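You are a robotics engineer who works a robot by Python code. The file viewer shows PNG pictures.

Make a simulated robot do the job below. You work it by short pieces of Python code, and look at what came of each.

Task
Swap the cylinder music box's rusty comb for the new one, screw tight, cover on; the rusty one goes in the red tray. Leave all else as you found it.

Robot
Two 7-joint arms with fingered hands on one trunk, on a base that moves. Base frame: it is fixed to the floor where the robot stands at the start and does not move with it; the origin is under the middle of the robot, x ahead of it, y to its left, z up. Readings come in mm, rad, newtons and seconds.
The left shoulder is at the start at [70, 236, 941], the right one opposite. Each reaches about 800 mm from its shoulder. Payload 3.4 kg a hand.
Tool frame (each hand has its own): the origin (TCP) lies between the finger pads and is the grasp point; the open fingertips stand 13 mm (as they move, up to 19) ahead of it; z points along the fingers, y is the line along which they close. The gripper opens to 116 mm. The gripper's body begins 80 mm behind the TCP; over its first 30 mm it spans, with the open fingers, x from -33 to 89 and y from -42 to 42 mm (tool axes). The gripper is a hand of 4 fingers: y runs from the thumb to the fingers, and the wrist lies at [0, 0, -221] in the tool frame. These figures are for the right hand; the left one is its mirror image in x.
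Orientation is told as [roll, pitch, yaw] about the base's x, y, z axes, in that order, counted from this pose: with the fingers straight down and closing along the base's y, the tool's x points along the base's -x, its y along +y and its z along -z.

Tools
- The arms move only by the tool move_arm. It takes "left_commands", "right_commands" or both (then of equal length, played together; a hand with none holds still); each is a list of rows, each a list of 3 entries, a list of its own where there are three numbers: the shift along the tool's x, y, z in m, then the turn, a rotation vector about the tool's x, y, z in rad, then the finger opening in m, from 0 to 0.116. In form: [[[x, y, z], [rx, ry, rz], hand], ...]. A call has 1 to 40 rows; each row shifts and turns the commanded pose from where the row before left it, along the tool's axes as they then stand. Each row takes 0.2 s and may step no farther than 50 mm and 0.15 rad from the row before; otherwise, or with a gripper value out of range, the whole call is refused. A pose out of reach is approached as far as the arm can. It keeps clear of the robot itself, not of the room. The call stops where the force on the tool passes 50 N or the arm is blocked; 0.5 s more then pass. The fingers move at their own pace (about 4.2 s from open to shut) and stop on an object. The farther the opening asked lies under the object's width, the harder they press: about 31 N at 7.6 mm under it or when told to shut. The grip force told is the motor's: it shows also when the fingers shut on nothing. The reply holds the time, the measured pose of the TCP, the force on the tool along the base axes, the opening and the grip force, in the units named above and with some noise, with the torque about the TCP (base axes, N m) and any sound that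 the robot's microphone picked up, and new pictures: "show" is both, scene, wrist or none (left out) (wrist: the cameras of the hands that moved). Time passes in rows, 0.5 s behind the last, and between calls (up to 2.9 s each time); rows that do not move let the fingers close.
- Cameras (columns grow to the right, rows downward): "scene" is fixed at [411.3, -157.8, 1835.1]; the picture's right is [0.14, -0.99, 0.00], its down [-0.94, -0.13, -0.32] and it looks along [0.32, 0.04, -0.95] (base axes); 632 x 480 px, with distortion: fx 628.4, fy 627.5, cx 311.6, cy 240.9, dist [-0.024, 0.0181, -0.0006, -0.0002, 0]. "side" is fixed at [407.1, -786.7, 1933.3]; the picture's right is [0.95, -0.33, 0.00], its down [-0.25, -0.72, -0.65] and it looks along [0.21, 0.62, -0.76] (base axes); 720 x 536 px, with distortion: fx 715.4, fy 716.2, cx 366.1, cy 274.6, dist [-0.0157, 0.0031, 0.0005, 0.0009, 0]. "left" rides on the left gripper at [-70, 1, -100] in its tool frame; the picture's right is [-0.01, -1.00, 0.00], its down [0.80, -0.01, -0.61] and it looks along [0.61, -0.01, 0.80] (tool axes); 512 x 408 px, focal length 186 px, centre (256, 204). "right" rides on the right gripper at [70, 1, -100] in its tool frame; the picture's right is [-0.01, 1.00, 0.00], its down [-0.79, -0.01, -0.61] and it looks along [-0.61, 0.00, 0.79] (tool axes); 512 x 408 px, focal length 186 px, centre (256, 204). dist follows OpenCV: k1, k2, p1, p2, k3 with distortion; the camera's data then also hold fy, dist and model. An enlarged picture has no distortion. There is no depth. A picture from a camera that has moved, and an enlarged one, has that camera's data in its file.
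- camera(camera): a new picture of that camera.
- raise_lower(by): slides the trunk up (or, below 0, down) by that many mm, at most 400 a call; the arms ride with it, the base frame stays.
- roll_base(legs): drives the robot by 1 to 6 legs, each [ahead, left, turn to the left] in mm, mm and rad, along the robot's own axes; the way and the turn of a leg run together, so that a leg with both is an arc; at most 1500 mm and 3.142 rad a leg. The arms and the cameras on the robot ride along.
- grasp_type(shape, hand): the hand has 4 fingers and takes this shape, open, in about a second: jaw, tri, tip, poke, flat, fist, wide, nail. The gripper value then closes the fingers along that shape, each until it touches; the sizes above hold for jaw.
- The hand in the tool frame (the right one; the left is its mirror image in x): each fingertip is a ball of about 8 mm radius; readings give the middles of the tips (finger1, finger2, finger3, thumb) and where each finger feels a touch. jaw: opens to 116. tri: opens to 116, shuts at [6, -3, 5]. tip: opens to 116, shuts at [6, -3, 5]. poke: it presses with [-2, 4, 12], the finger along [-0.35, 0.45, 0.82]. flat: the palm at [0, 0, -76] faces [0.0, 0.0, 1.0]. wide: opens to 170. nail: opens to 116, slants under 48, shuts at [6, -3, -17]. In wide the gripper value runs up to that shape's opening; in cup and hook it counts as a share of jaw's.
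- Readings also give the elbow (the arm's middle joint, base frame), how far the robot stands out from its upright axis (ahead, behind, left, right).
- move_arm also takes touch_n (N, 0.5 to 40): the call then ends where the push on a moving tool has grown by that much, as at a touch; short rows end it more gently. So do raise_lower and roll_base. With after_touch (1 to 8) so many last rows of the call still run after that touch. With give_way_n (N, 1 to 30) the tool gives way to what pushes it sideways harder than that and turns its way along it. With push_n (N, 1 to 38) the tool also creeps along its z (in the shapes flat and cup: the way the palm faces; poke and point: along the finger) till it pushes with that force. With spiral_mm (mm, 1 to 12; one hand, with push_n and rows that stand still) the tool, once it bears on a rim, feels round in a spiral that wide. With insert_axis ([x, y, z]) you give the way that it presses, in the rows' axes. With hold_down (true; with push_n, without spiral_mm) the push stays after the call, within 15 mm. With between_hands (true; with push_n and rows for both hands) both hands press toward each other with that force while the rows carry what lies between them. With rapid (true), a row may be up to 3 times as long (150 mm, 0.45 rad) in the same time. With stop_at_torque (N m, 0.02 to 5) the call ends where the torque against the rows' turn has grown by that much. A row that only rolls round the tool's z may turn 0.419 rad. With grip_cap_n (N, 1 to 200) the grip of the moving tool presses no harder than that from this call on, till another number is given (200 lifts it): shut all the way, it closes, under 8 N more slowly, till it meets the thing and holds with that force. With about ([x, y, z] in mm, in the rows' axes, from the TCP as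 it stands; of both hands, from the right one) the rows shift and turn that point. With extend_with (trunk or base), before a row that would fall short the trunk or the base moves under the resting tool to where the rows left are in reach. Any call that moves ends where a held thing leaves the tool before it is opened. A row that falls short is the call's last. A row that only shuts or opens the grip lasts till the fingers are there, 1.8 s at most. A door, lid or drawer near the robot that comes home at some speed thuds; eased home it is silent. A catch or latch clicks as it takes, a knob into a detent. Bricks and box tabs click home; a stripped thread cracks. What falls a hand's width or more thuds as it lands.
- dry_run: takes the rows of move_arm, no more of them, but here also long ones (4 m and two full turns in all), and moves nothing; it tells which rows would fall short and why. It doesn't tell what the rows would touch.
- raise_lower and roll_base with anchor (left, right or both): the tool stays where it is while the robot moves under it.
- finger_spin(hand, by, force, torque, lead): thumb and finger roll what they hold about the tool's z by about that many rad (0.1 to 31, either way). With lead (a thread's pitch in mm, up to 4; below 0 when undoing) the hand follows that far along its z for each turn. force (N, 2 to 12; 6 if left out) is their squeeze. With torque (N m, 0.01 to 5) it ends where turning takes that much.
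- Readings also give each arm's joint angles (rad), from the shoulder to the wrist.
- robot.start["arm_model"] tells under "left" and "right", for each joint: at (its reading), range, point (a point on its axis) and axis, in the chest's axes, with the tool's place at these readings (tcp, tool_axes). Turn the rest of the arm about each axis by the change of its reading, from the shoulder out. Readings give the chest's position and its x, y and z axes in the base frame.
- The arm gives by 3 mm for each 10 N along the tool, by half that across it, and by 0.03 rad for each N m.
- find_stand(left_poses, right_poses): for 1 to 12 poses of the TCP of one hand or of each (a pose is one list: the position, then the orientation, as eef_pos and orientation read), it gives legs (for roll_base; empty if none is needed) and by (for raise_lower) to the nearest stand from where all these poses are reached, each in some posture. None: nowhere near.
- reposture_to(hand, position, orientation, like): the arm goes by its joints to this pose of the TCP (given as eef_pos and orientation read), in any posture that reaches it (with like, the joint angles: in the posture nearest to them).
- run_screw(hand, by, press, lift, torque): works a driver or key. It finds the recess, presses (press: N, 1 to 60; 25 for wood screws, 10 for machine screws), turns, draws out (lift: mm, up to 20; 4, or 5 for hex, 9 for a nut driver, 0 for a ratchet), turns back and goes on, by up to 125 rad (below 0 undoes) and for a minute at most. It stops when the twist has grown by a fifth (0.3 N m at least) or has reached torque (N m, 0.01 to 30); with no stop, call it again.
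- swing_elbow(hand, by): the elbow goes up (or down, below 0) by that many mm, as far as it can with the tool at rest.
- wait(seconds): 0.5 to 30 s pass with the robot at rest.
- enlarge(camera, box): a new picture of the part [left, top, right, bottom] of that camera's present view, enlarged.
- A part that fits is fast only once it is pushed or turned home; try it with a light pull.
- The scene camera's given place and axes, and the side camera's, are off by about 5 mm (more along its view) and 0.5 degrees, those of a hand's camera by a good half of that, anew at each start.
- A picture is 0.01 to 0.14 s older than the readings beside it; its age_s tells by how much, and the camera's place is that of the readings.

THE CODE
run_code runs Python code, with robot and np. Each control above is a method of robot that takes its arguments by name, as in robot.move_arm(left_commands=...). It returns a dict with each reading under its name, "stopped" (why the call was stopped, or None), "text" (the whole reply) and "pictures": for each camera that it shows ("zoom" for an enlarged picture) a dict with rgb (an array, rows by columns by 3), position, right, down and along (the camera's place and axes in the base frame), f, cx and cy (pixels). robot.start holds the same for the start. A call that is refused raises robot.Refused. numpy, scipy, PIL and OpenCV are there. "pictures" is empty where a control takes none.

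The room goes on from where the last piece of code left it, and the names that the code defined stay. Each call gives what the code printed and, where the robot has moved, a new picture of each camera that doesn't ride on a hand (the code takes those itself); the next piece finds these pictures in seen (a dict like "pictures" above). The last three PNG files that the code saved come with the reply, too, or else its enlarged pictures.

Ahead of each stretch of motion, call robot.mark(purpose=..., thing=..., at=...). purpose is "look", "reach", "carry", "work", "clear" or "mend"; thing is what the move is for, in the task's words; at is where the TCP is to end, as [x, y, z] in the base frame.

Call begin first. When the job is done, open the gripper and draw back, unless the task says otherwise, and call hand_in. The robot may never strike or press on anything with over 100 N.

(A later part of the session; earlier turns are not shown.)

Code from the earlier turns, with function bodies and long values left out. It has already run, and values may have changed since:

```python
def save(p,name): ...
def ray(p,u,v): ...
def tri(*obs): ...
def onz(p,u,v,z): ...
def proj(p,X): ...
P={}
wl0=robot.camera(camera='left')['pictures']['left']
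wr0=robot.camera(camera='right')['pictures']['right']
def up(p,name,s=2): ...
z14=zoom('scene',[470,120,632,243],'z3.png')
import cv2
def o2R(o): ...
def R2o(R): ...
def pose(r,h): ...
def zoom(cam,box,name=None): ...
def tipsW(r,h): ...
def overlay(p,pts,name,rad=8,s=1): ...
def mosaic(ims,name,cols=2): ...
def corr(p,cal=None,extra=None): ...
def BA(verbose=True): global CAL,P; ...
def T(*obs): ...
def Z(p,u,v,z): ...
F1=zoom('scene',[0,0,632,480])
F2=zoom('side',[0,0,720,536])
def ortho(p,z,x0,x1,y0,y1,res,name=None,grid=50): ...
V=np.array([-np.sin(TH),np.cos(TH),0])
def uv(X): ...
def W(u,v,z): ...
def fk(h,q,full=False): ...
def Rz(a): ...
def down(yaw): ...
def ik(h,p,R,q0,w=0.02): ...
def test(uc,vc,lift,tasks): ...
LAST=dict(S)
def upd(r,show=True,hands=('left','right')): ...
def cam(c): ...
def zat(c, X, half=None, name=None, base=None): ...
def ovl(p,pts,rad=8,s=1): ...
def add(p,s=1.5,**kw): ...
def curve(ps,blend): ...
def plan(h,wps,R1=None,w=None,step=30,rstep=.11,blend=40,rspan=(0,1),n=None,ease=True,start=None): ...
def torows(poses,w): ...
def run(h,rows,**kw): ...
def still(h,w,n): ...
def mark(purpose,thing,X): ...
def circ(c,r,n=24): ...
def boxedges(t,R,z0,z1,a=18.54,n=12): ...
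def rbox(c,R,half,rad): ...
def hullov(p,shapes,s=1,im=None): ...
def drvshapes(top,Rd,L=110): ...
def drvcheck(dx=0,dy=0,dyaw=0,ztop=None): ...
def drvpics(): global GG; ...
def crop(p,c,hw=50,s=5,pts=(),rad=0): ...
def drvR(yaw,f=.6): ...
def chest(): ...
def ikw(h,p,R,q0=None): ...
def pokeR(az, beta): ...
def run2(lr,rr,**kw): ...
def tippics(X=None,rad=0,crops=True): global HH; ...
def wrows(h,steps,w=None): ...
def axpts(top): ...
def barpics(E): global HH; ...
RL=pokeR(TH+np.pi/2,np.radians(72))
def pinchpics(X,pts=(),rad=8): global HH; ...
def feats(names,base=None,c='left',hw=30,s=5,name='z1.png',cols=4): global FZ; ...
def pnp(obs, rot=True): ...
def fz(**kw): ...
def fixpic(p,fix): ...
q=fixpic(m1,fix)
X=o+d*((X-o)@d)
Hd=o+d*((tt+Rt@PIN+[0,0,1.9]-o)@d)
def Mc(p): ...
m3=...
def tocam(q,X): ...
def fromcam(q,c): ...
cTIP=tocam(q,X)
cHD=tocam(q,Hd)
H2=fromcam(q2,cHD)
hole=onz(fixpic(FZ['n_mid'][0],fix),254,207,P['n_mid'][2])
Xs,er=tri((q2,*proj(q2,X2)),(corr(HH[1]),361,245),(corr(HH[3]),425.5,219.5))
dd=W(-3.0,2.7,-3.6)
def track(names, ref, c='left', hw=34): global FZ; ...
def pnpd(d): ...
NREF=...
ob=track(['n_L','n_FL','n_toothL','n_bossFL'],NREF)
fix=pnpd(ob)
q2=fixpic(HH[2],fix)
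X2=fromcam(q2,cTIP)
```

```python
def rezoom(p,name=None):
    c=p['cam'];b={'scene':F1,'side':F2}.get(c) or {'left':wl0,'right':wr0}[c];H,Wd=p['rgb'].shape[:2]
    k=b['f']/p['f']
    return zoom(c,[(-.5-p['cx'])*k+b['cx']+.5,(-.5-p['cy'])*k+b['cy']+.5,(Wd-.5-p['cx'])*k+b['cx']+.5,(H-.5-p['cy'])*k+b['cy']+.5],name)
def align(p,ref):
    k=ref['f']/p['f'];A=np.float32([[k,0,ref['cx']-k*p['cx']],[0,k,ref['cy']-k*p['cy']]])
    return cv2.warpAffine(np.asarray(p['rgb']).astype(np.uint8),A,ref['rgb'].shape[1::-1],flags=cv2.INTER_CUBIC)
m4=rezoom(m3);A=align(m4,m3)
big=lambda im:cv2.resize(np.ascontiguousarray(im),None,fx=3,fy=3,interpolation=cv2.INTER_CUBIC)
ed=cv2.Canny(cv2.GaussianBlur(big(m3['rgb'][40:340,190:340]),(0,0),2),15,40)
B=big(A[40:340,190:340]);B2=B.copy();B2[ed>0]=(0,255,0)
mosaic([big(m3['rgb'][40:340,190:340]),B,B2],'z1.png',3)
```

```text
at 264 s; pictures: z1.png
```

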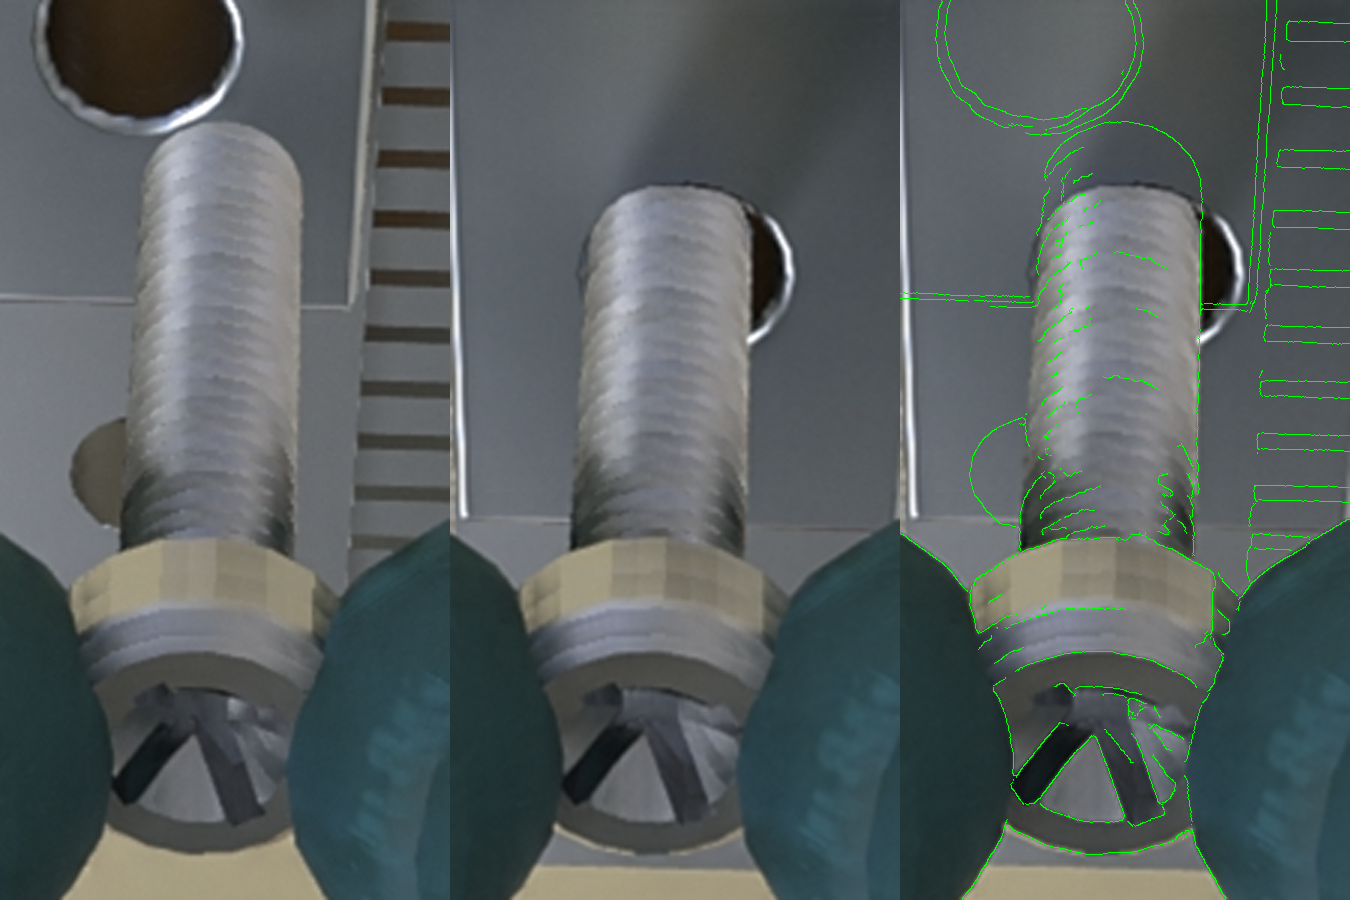

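```python
r=run('left',wrows('left',[W(.1,.3,-2),W(.1,.3,-2),W(.1,.3,-2),W(0,.2,-2)]),touch_n=3)
ob=track(['n_L','n_FL','n_toothL','n_bossFL'],NREF);fix=pnpd(ob)
m4=rezoom(m3);A=align(m4,m3)
q2=fixpic(m4,fix);X2=fromcam(q2,cTIP);print('tip-hole',uv(X2-P['n_mid']))
B=big(A[40:340,190:340]);B2=B.copy();B2[ed>0]=(0,255,0)
mosaic([B,B2],'z1.png',2)
```

```text
t 264.7 stopped: None
  left uvz [616.9 -24.4 918.9] rp 0.020 0.330 yaw-TH 87.64 deg F(uvz) [-0.5  0.6 -0.7] T [0.01, 0.0, 0.0] w 4.9 g 8.9
  + left_touch [[-18.8, 3.9, 4.7], None, None, [-18.4, -7.7, 5.2]]
  + right_touch [[16.9, 21.6, 3.7], [-17.5, 21.1, 4.0], [-16.5, -21.0, 4.7], [19.0, -19.1, 4.0]]
  + left joints allow a turn about the tool's z of [3.316, -2.618]
pnp shift uvz [ 0.  -0.9 -0.9] rot mrad [-0.   0.4  0.5] res [-0.4  0.1  0.5 -0.2 -0.5 -0.6  0.3  0.8]
tip-hole [ -0.3   2.4 -11.1]
at 265 s; pictures: scene, side, z2.png, z1.png
```

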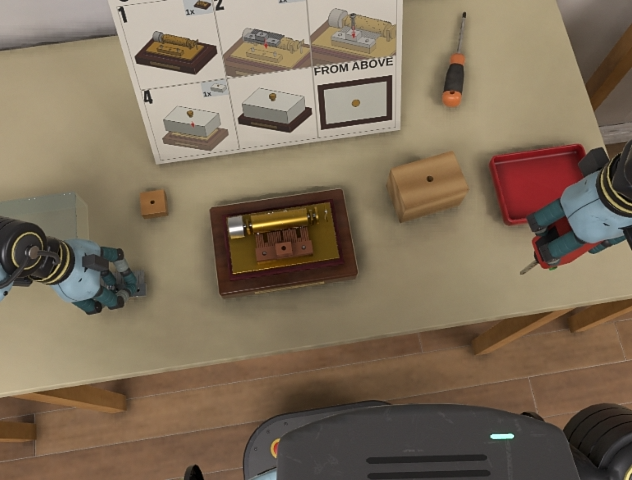

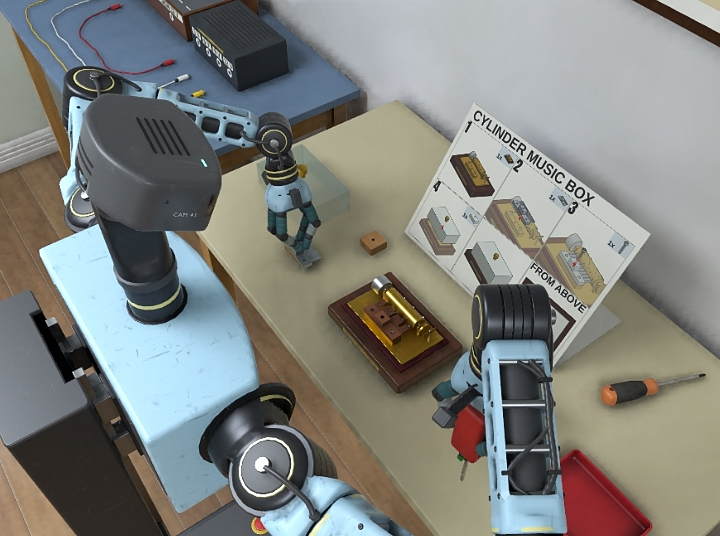

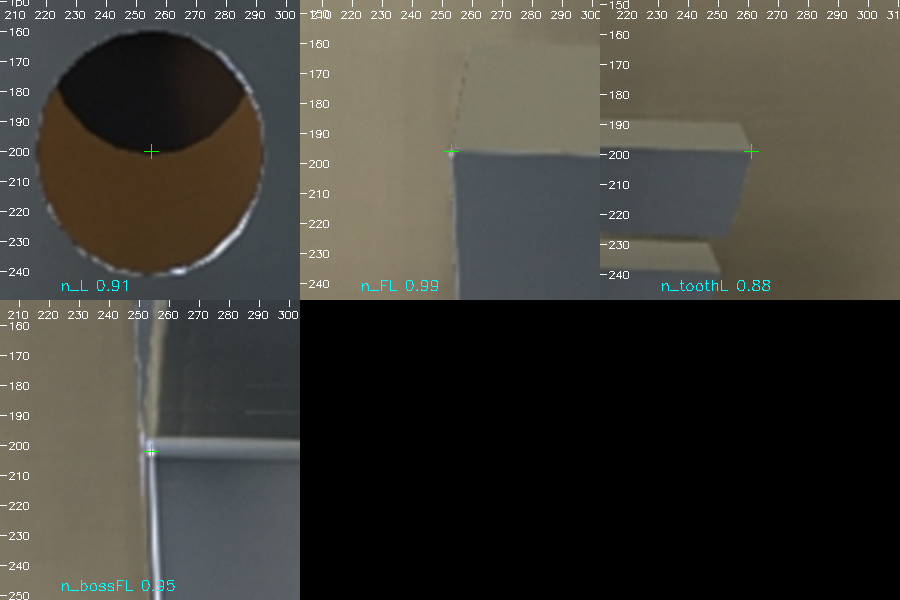

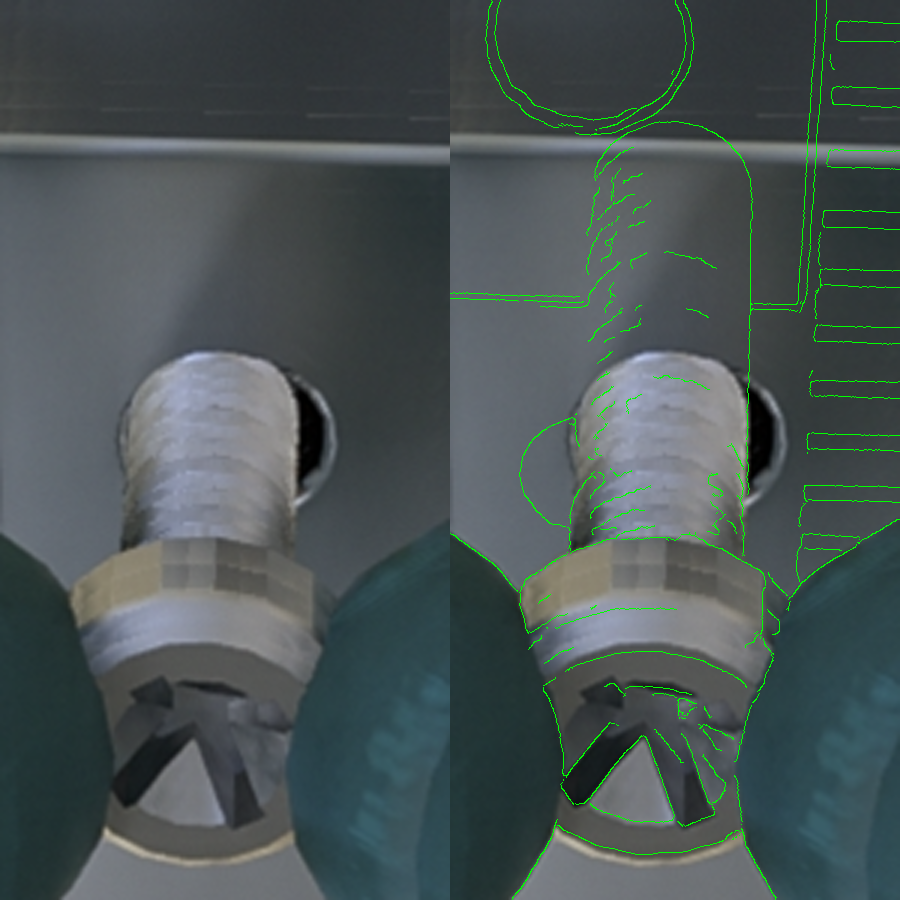

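```python
r=run('left',wrows('left',[W(.2,-1.1,-1),W(.2,-1.0,-2.2),W(0,0,-2.4),W(0,0,-1.8),W(0,0,-1.0)]),touch_n=3)
ob=track(['n_L','n_FL','n_toothL','n_bossFL'],NREF);fix=pnpd(ob)
m4=rezoom(m3);q2=fixpic(m4,fix);X2=fromcam(q2,cTIP);print('tip-hole',uv(X2-P['n_mid']))
if (X2-P['n_mid'])[2]<-17:
    mark('clear','screw',pose(LAST,'left')[0]+[0,0,50])
    r=run('left',still('left',0.03,2))
m5=rezoom(m3);mosaic([m4['rgb'],m5['rgb']],'z1.png')
```

```text
t 266.8 stopped: stopped in row 5 (left hand): the force on the tool changed by as much as was asked; the commanded pose now lies on the row's line, as far along as the tool got
  left uvz [615.5 -25.9 909.2] rp 0.020 0.328 yaw-TH 87.64 deg F(uvz) [ 0.6 -0.7  1.4] T [0.02, -0.01, -0.02] w 5.0 g 8.4
  + left_touch [[-20.4, 4.2, 5.0], None, None, [-18.8, -6.8, 4.3]]
  + right_touch [[17.0, 22.6, 4.5], [-17.6, 21.8, 3.4], [-17.7, -20.3, 5.5], [19.2, -20.6, 4.4]]
  + left joints allow a turn about the tool's z of [3.316, -2.618]
  + stopped in row 5 (left hand) the force on the tool changed by as much as was asked; the commanded pose now lies on the row's line, as far along as the tool got
pnp shift uvz [ 2.4 -1.   2.5] rot mrad [-1.1  4.8  3.5] res [  1.   -8.2   6.9  -3.9 -10.5  -3.6   2.7  17.9]
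tip-hole [ -0.3   0.6 -16.2]
at 267 s; pictures: scene, side, z2.png, z1.png
```

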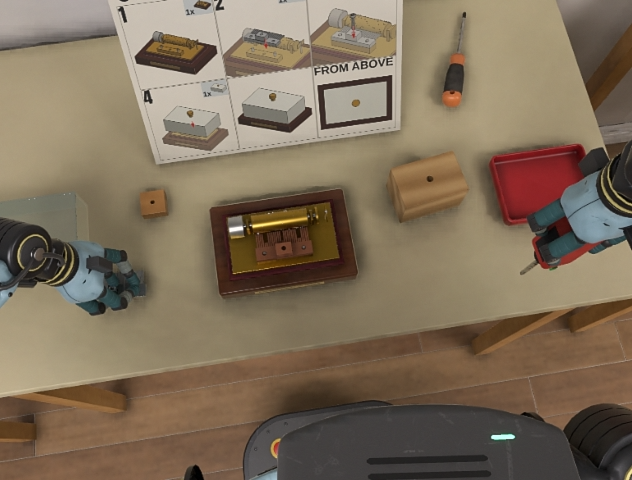

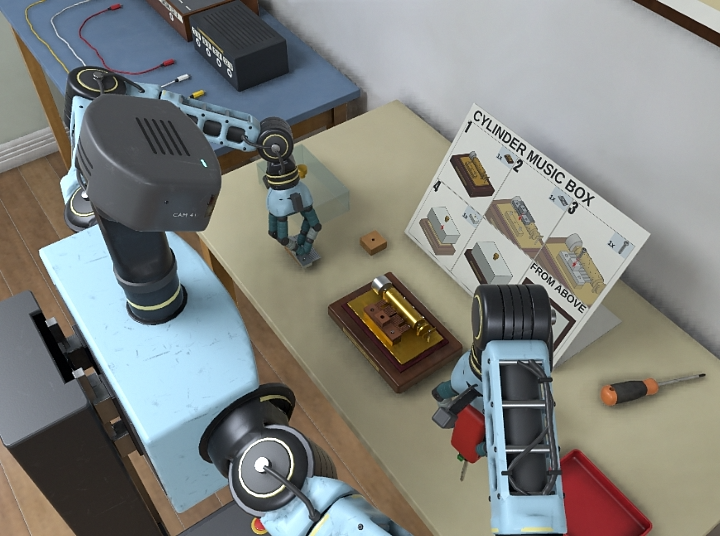

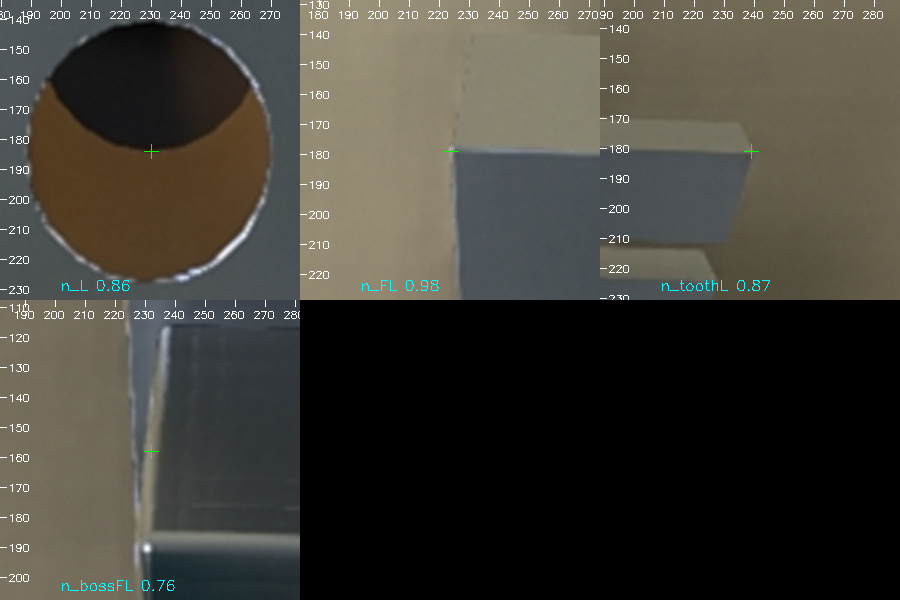

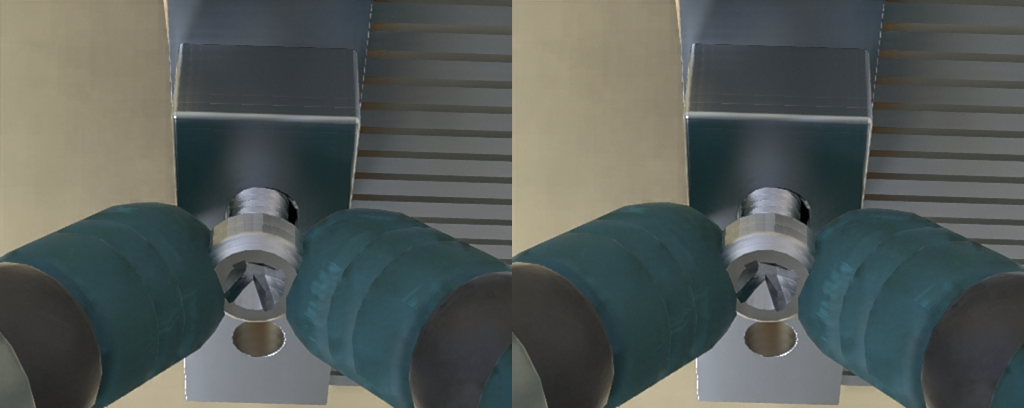

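```python
t,R=pose(LAST,'left')
mark('clear','screw',t+[0,0,50])
r=run('left',still('left',0.03,2))
m5=rezoom(m3)
t,R=pose(LAST,'left')
PIN=np.array([-19.2,0,4.7])
G=W(634.2,-275.3,948)-RL@PIN
mark('reach','rusty comb',W(634.2,-275.3,929.8)-RL@PIN)
if r['left_gripper_width']>18:
    r=run('left',plan('left',[t+[0,0,85],G+[0,0,36],G],RL,step=32,blend=50));print(r['left_fingertips'])
    pinchpics(P['o_mid'])
    feats(['pinL','pinR','o_FL','o_BL','o_FR','gov'],cols=3,name='z2.png',hw=40,s=4)
    n1=zat('scene',P['n_mid']);n2=zat('side',P['n_mid']);mosaic([n1['rgb'],n2['rgb']],'z3.png')
```

```text
t 268.3 stopped: None
  left uvz [618.  -24.8 910.7] rp 0.020 0.328 yaw-TH 87.76 deg F(uvz) [ 0.6  0.6 -0.5] T [0.01, 0.0, 0.01] w 30.2 g 0.0
  + left_mean force [0.24, -0.07, 0.33]
  + right_mean force [0.23, -0.04, -3.14]
  + right_touch [[16.7, 21.8, 3.8], [-18.1, 20.9, 4.2], [-16.6, -21.9, 4.8], [18.6, -19.4, 4.3]]
  + left joints allow a turn about the tool's z of [3.316, -2.618]
t 272.6 stopped: None
  left uvz [ 632.  -293.8  957.5] rp -0.004 0.314 yaw-TH 89.59 deg F(uvz) [-0.1  1.3 -0.3] T [0.01, -0.01, -0.01] w 30.2 g 0.1
  + right_touch [[17.7, 21.6, 4.3], [-18.3, 20.7, 4.0], [-17.3, -20.7, 5.6], [19.4, -19.5, 4.1]]
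  + left joints allow a turn about the tool's z of [4.189, -2.269]
[[-19.2, 23.4, 5.2], [20.0, 23.3, 4.5], [18.7, -22.6, 4.8], [-18.7, -22.6, 4.5]]
pinch-target uvz [-2.  -1.7 13.8]
pinL [255.9 205.8]
pinR [256.9 204.8]
o_FL [257.3 206.1]
o_BL [254.8 201.6]
o_FR [257.9 201.1]
gov [254.1 206.5]
at 273 s; pictures: scene, side, z1.png, z2.png, z3.png
```

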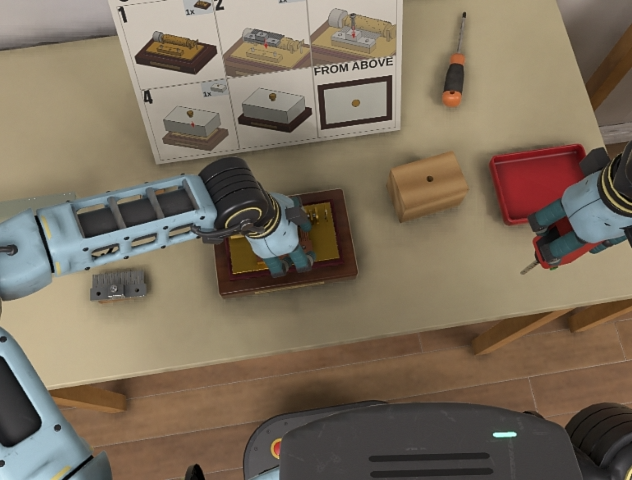

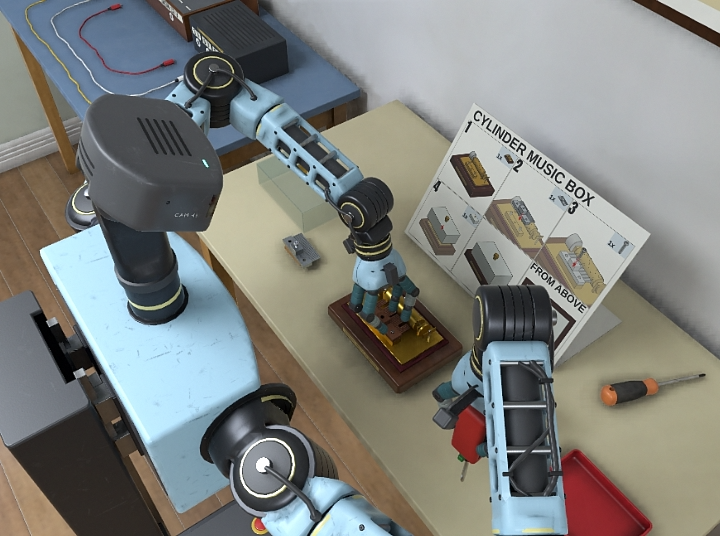

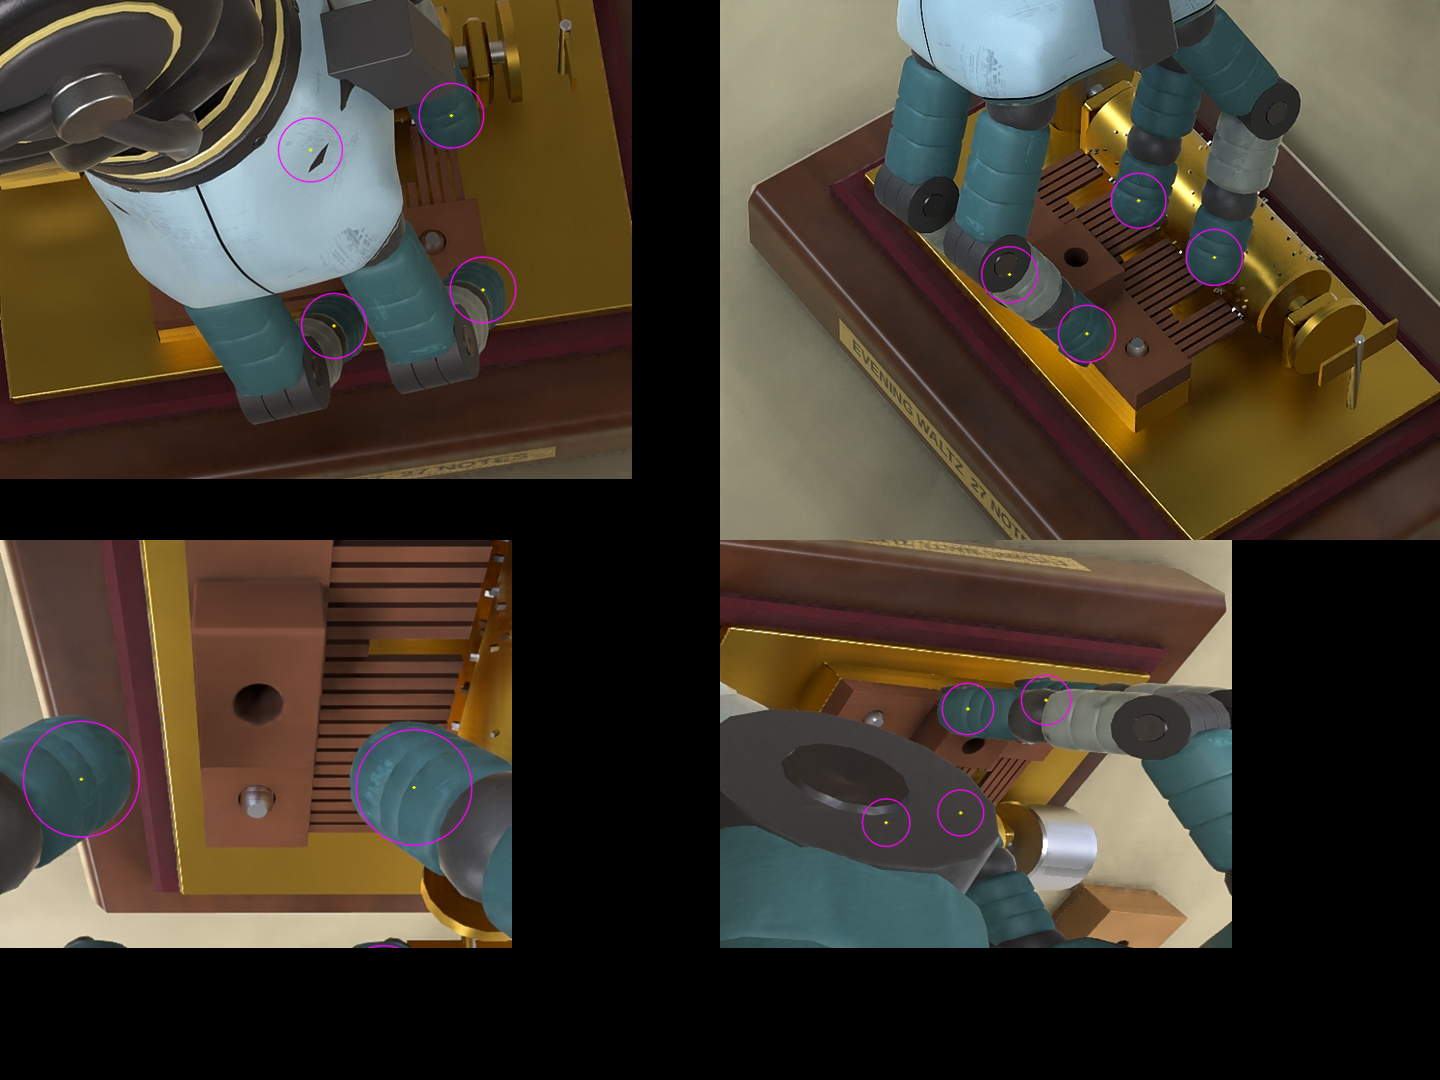

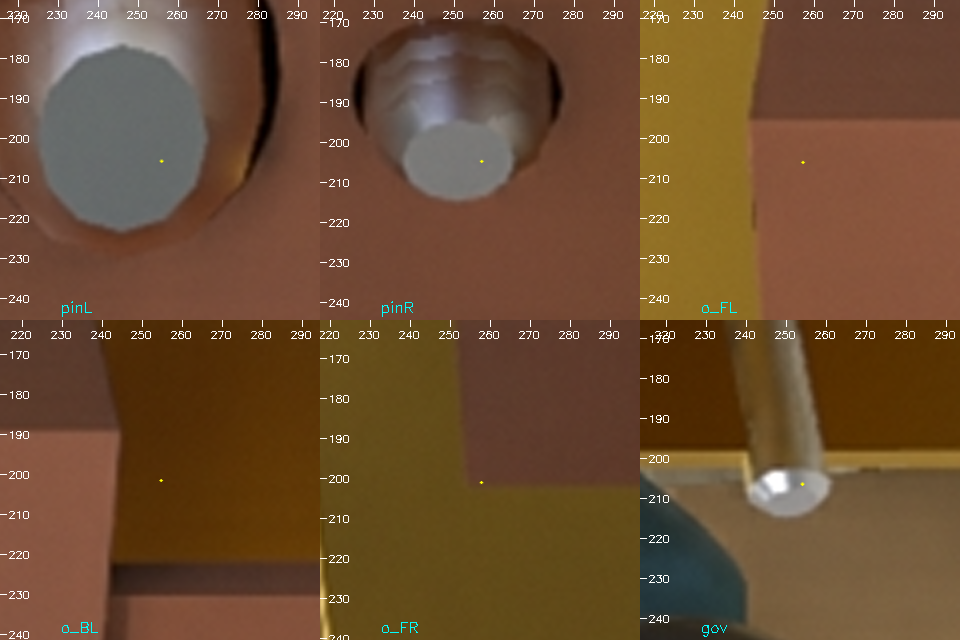

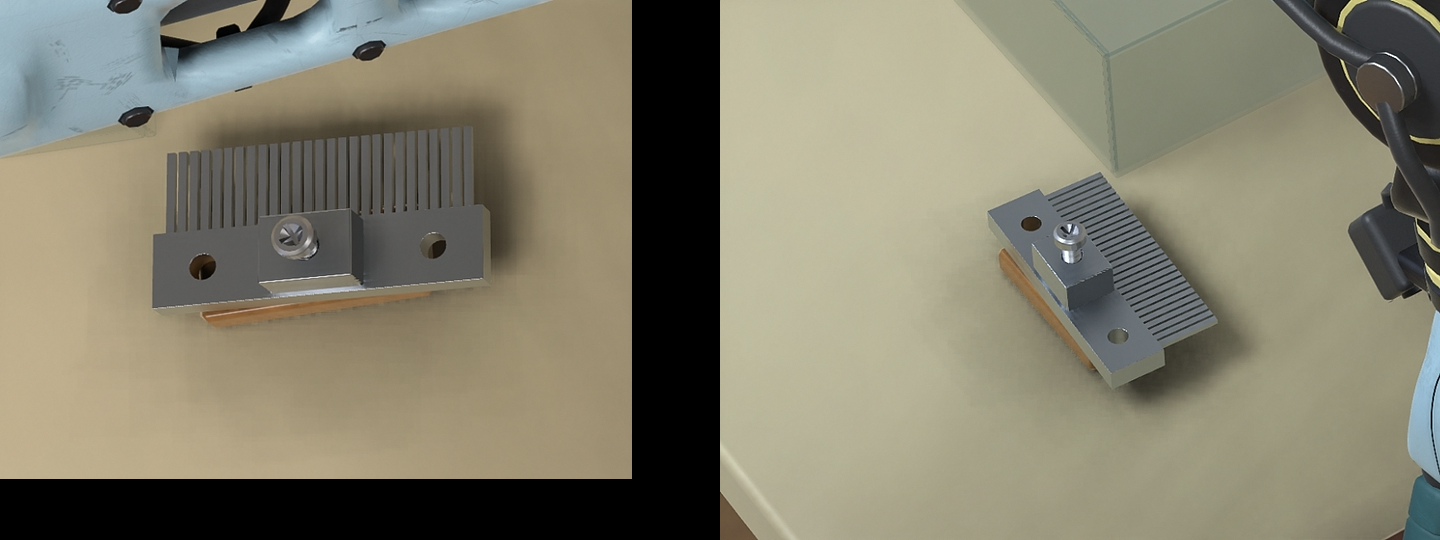

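```python
bo=dict(pinL=(246,200),pinR=(251.3,204.5),o_FL=(243.5,195.5),o_BL=(244.5,189),o_FR=(254.5,202),gov=(251.3,209.5))
BREF={n:(FZ[n][0],*v) for n,v in bo.items()}
fix=pnp(fz(**bo))
Mn=np.array([[-.009,.7945,.6071],[-1,-.0072,-.0053],[0,-.6071,.7946]]);cn=np.array([-69.6,1.2,-99.8])
qn_=corr(dict(cam='left',position=cn,right=Mn[:,0],down=Mn[:,1],along=Mn[:,2]));cPIN=tocam(qn_,PIN)
q2=fixpic(HH[2],fix);pin=fromcam(q2,cPIN);print(cPIN,proj(q2,pin),uv(pin))
dd=W(634.2,-275.3,929.6)-pin;print(uv(dd))
r=run('left',wrows('left',[dd*[.55,.55,.2],dd*[.45,.45,.27],dd*[0,0,.25],dd*[0,0,.18],dd*[0,0,.1]],w=0.027),touch_n=4);print(r['left_fingertips'])
ob=track(['pinL','pinR','o_FL','o_BL','o_FR'],BREF);fix=pnpd(ob)
pinchpics(P['o_mid'],rad=0);pin=fromcam(fixpic(HH[2],fix),cPIN);print(uv(pin))
```

```text
pnp shift uvz [ 1. -1. -1.] rot mrad [ 0.2  0.3 -1.8] res [-0.2 -1.3 -0.2  0.7  0.2 -0.2  1.   1.4 -2.6  0.   1.  -0.9]
[ -1.  -24.5 108.5] [244.6 236.7] [ 632.2 -277.1  946.1]
[  2.    1.8 -16.5]
t 274.1 stopped: None
  left uvz [ 633.7 -290.4  941.6] rp -0.004 0.314 yaw-TH 89.48 deg F(uvz) [-0.8  0.4  0.1] T [0.06, -0.01, -0.03] w 26.8 g 0.0
  + right_touch [[17.0, 22.6, 3.6], [-18.4, 20.7, 3.7], [-17.8, -21.3, 4.8], [19.5, -20.1, 4.2]]
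  + left joints allow a turn about the tool's z of [4.189, -2.094]
[[-18.6, 21.1, 4.5], [18.8, 20.9, 3.6], [18.3, -21.1, 4.4], [-18.0, -22.3, 4.5]]
pnp shift uvz [ 1.1 -1.6 -0.1] rot mrad [-0.2 -0.2 -0.8] res [-0.7 -1.5 -0.2  0.4 -0.1 -0.2  0.8  1.4]
pinch-target uvz [-0.3  1.7 -2.1]
[ 635.2 -274.4  930.5]
at 274 s; pictures: scene, side, z2.png, z1.png
```

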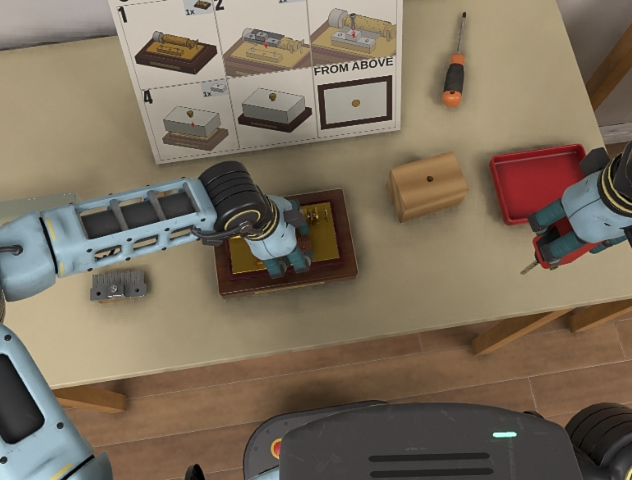

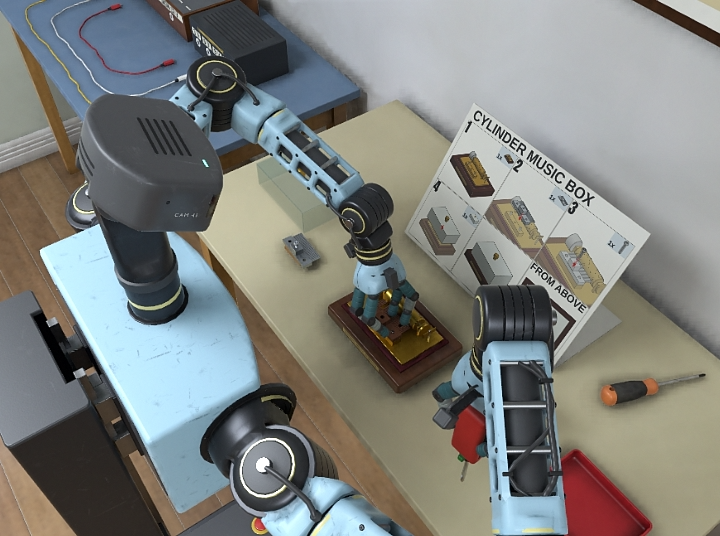

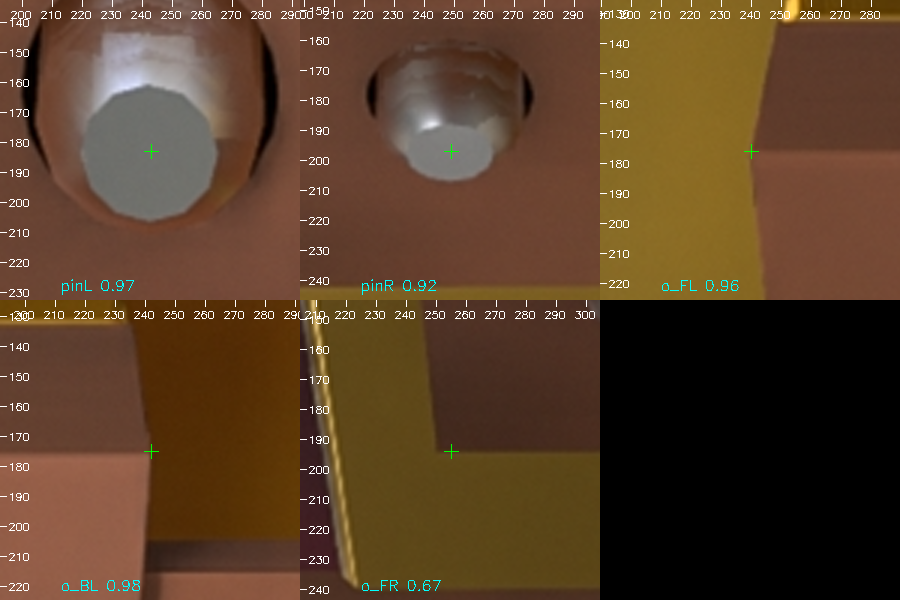

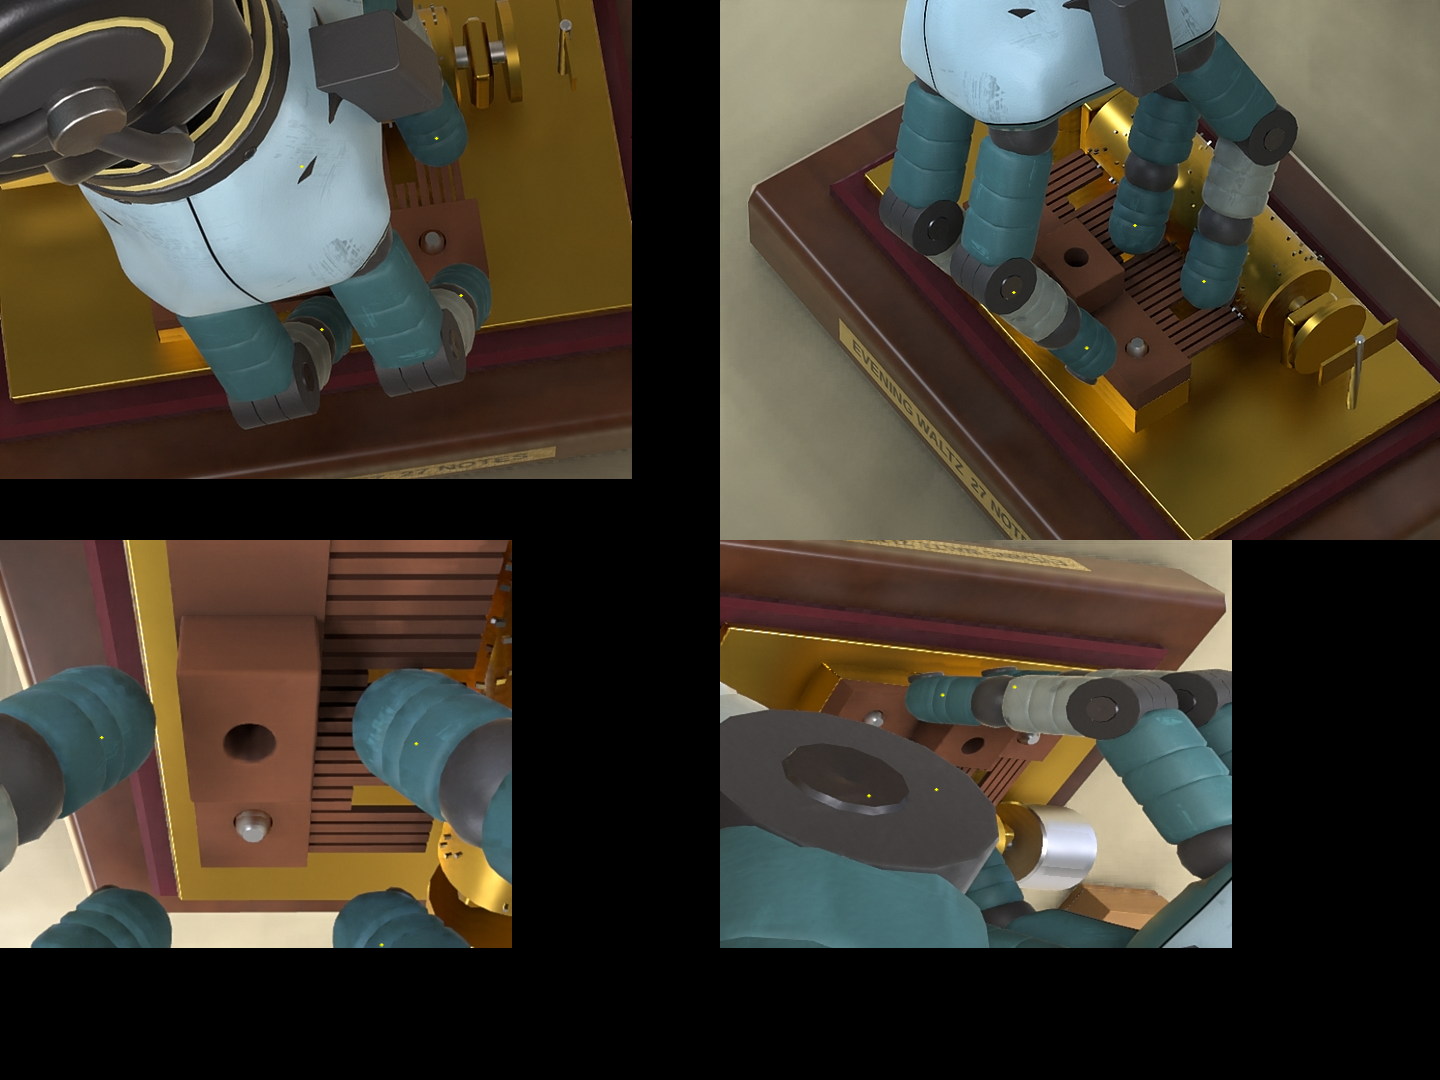

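```python
r=run('left',wrows('left',[W(-.7,-.5,-1.2)],w=0.027)+still('left',0,4),grip_cap_n=14);print(r['left_fingertips'])
o1=zat('left',P['o_mid'],110)
mark('carry','rusty comb',W(690,-712,885)-RL@PIN)
if r['left_grasp_force']>8 and r['left_gripper_width']>9:
    r=run('left',wrows('left',[[0,0,d] for d in(1,2,2.5,3,3,3,3,3)]),touch_n=9);print(r['left_fingertips'])
o2=rezoom(o1);o3=zat('side',P['o_mid']);o4=zat('right',P['o_mid'])
mosaic([o['rgb'] for o in(o1,o2,o3,o4)],'z1.png')
```

```text
t 277.0 stopped: None
  left uvz [ 634.3 -291.9  939.7] rp -0.006 0.314 yaw-TH 89.48 deg F(uvz) [ 0.5 -0.   0.2] T [0.03, 0.01, -0.02] w 11.7 g 13.3
  + left_mean force [-0.06, 0.02, 0.61]
  + left_touch [[-18.3, 8.2, 3.9], None, None, [-19.5, -10.9, 4.4]]
  + right_mean force [0.11, -0.11, -3.45]
  + right_touch [[17.1, 22.3, 4.5], [-18.5, 21.2, 3.9], [-16.0, -21.1, 4.7], [19.5, -19.5, 3.8]]
  + left joints allow a turn about the tool's z of [4.189, -2.094]
[[-19.0, 12.6, 4.2], [18.2, 5.0, 2.5], [19.0, -4.8, 2.8], [-17.7, -14.6, 3.6]]
t 279.3 stopped: None
  left uvz [ 634.7 -290.9  959.3] rp -0.006 0.314 yaw-TH 89.48 deg F(uvz) [ 1.3 -0.2 -1.6] T [-0.01, -0.02, 0.0] w 11.7 g 13.8
  + left_touch [[-19.2, 7.9, 4.3], None, None, [-19.1, -9.8, 3.5]]
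  + right_touch [[17.0, 22.2, 3.9], [-17.7, 20.0, 4.2], [-16.7, -21.0, 5.0], [19.1, -20.2, 4.3]]
  + left joints allow a turn about the tool's z of [4.189, -2.269]
[[-19.0, 12.6, 4.2], [18.2, 5.0, 2.5], [19.0, -4.8, 2.8], [-17.7, -14.6, 3.6]]
at 279 s; pictures: scene, side, z1.png
```

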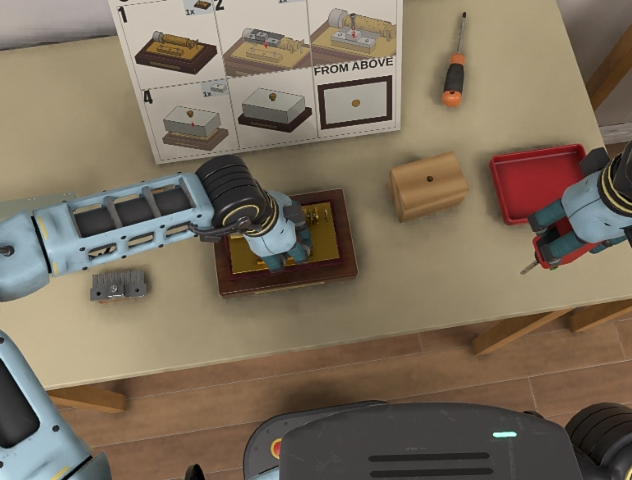

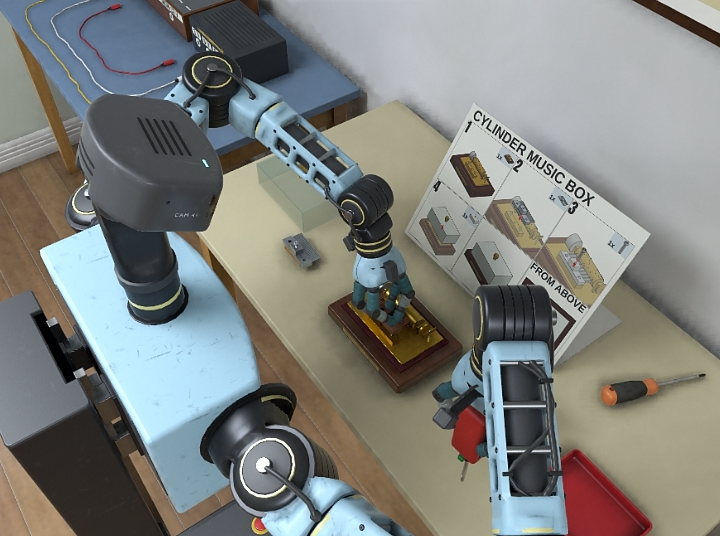

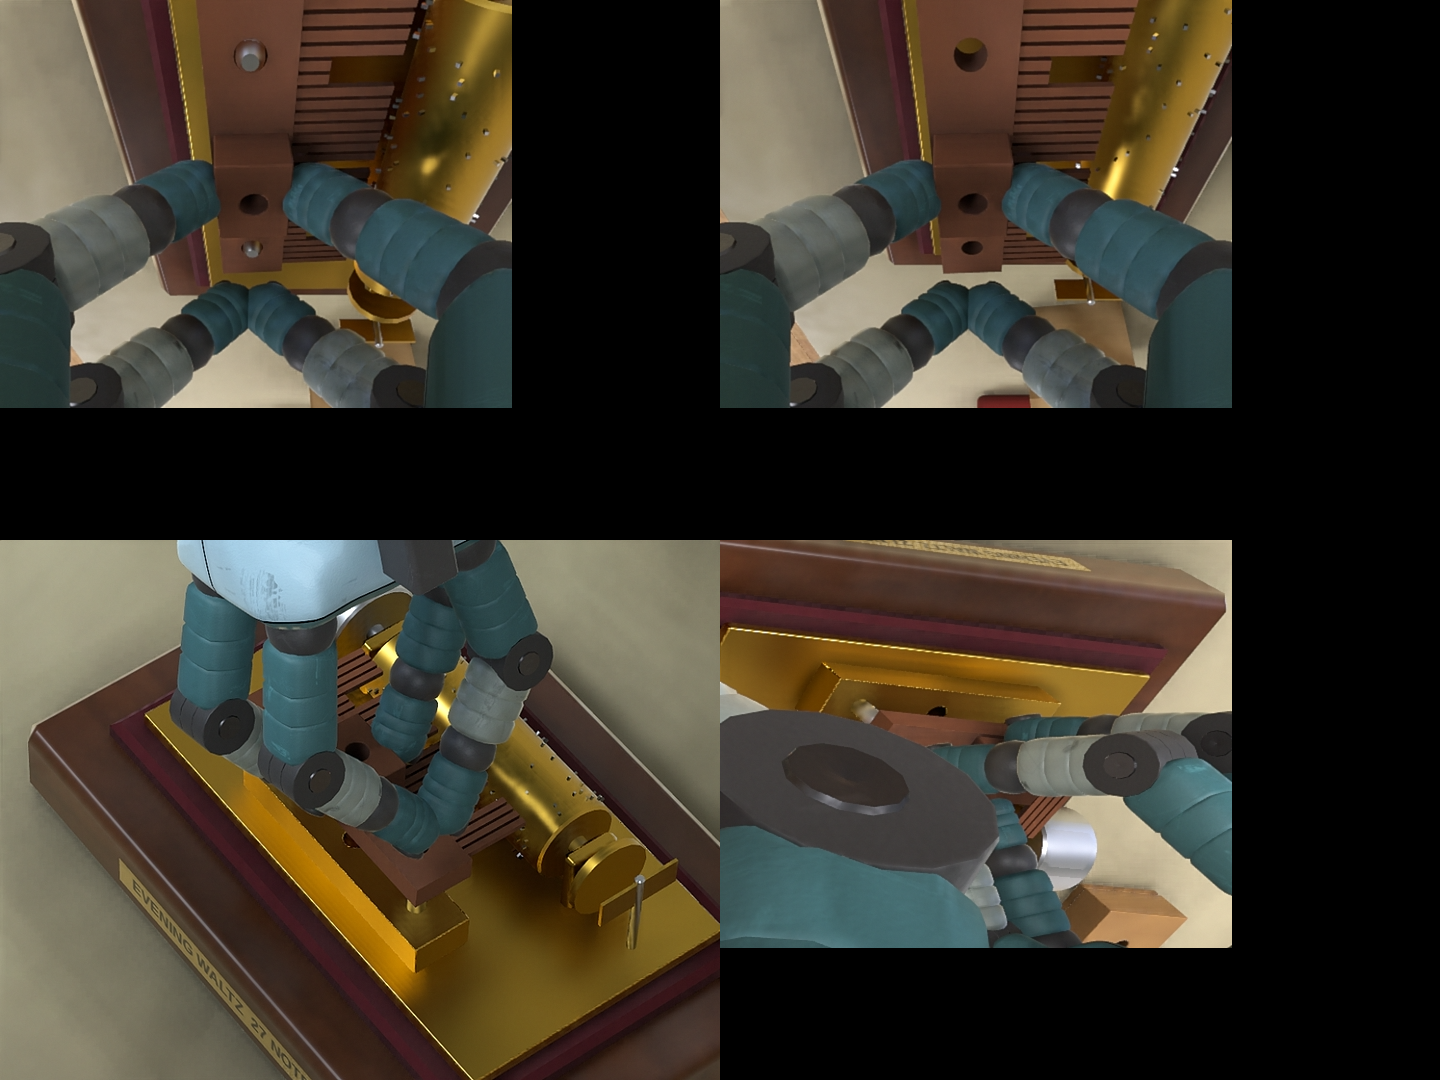

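```python
print('tray rim',[uv(Z(z14,u,v,890)) for u,v in((88,143),(434,90),(514,338),(152,396))])
t,R=pose(LAST,'left')
GT=W(688,-708,893)-RL@PIN
print(ikw('left',GT+V*200,RL),ikw('left',GT+V*200-[0,0,15],RL))
r=run('left',plan('left',[t+[0,0,30],t+[0,0,42]-V*30],None,step=18,blend=18))
r=upd(robot.roll_base(legs=[[0,-200,0]]));print(uv(np.array(r['chest position'])))
t,R=pose(LAST,'left')
rows=plan('left',[np.r_[GT[:2],t[2]-5],GT],RL,step=28,blend=55)
dr=robot.dry_run(left_commands=rows+[[(RL.T@[0,0,-.02]).tolist(),[0,0,0],0]]);print(dr['text'])
s1=zat('scene',P['o_mid']);s2=zat('side',P['o_mid']);mosaic([s1['rgb'],s2['rgb']],'z1.png')
```

```text
tray rim [array([ 753.9, -639.9,  890. ]), array([ 756.1, -793.8,  890. ]), array([ 639.9, -794.1,  890. ]), array([ 637.5, -638.3,  890. ])]
([1.33, -0.32, -1.59, 0.77, -1.62, 1.17, 1.07], 0.0, 0.08, array([ 528.7, -200.2, 1158.2])) ([1.29, -0.33, -1.59, 0.74, -1.64, 1.15, 1.04], 0.0, 0.07, array([ 524.7, -204. , 1150.2]))
t 280.7 stopped: None
  left uvz [ 633.9 -323.1 1001.7] rp -0.004 0.314 yaw-TH 89.59 deg F(uvz) [ 0.5  0.  -0.1] T [0.0, 0.01, 0.0] w 11.7 g 14.4
  + left_touch [[-19.2, 8.2, 4.3], None, None, [-19.4, -9.5, 4.1]]
  + right_touch [[16.9, 22.0, 3.9], [-18.4, 21.2, 3.3], [-17.0, -20.9, 4.4], [18.0, -20.6, 4.0]]
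  + left joints allow a turn about the tool's z of [4.189, -2.443]
t 282.6 stopped: None
  left uvz [ 634.2 -522.1 1003.2] rp -0.004 0.318 yaw-TH 89.76 deg F(uvz) [ 0.6  0.3 -0.9] T [0.0, 0.01, 0.0] w 11.7 g 14.1
  right uvz [ 532.1 -802.7 1146.2] rp 0.015 0.013 yaw-TH 8.52 deg F(uvz) [-0.2 -0.  -2.8] T [-0.01, -0.02, 0.0] w 37.3 g 30.8
  + left_touch [[-19.1, 8.5, 4.1], None, None, [-19.4, -10.8, 4.0]]
  + right_touch [[16.9, 22.1, 4.0], [-18.0, 20.6, 3.8], [-17.1, -21.1, 4.8], [19.3, -20.0, 3.6]]
[ 217.7 -523.7 1221.3]
every row is in reach
left fingertips at the last pose, as now bent (base frame): [[850.0, -485.0, 872.0], [868.0, -517.0, 885.0], [878.0, -514.0, 885.0], [878.0, -478.0, 873.0]]
at 283 s; pictures: scene, side, z1.png
```

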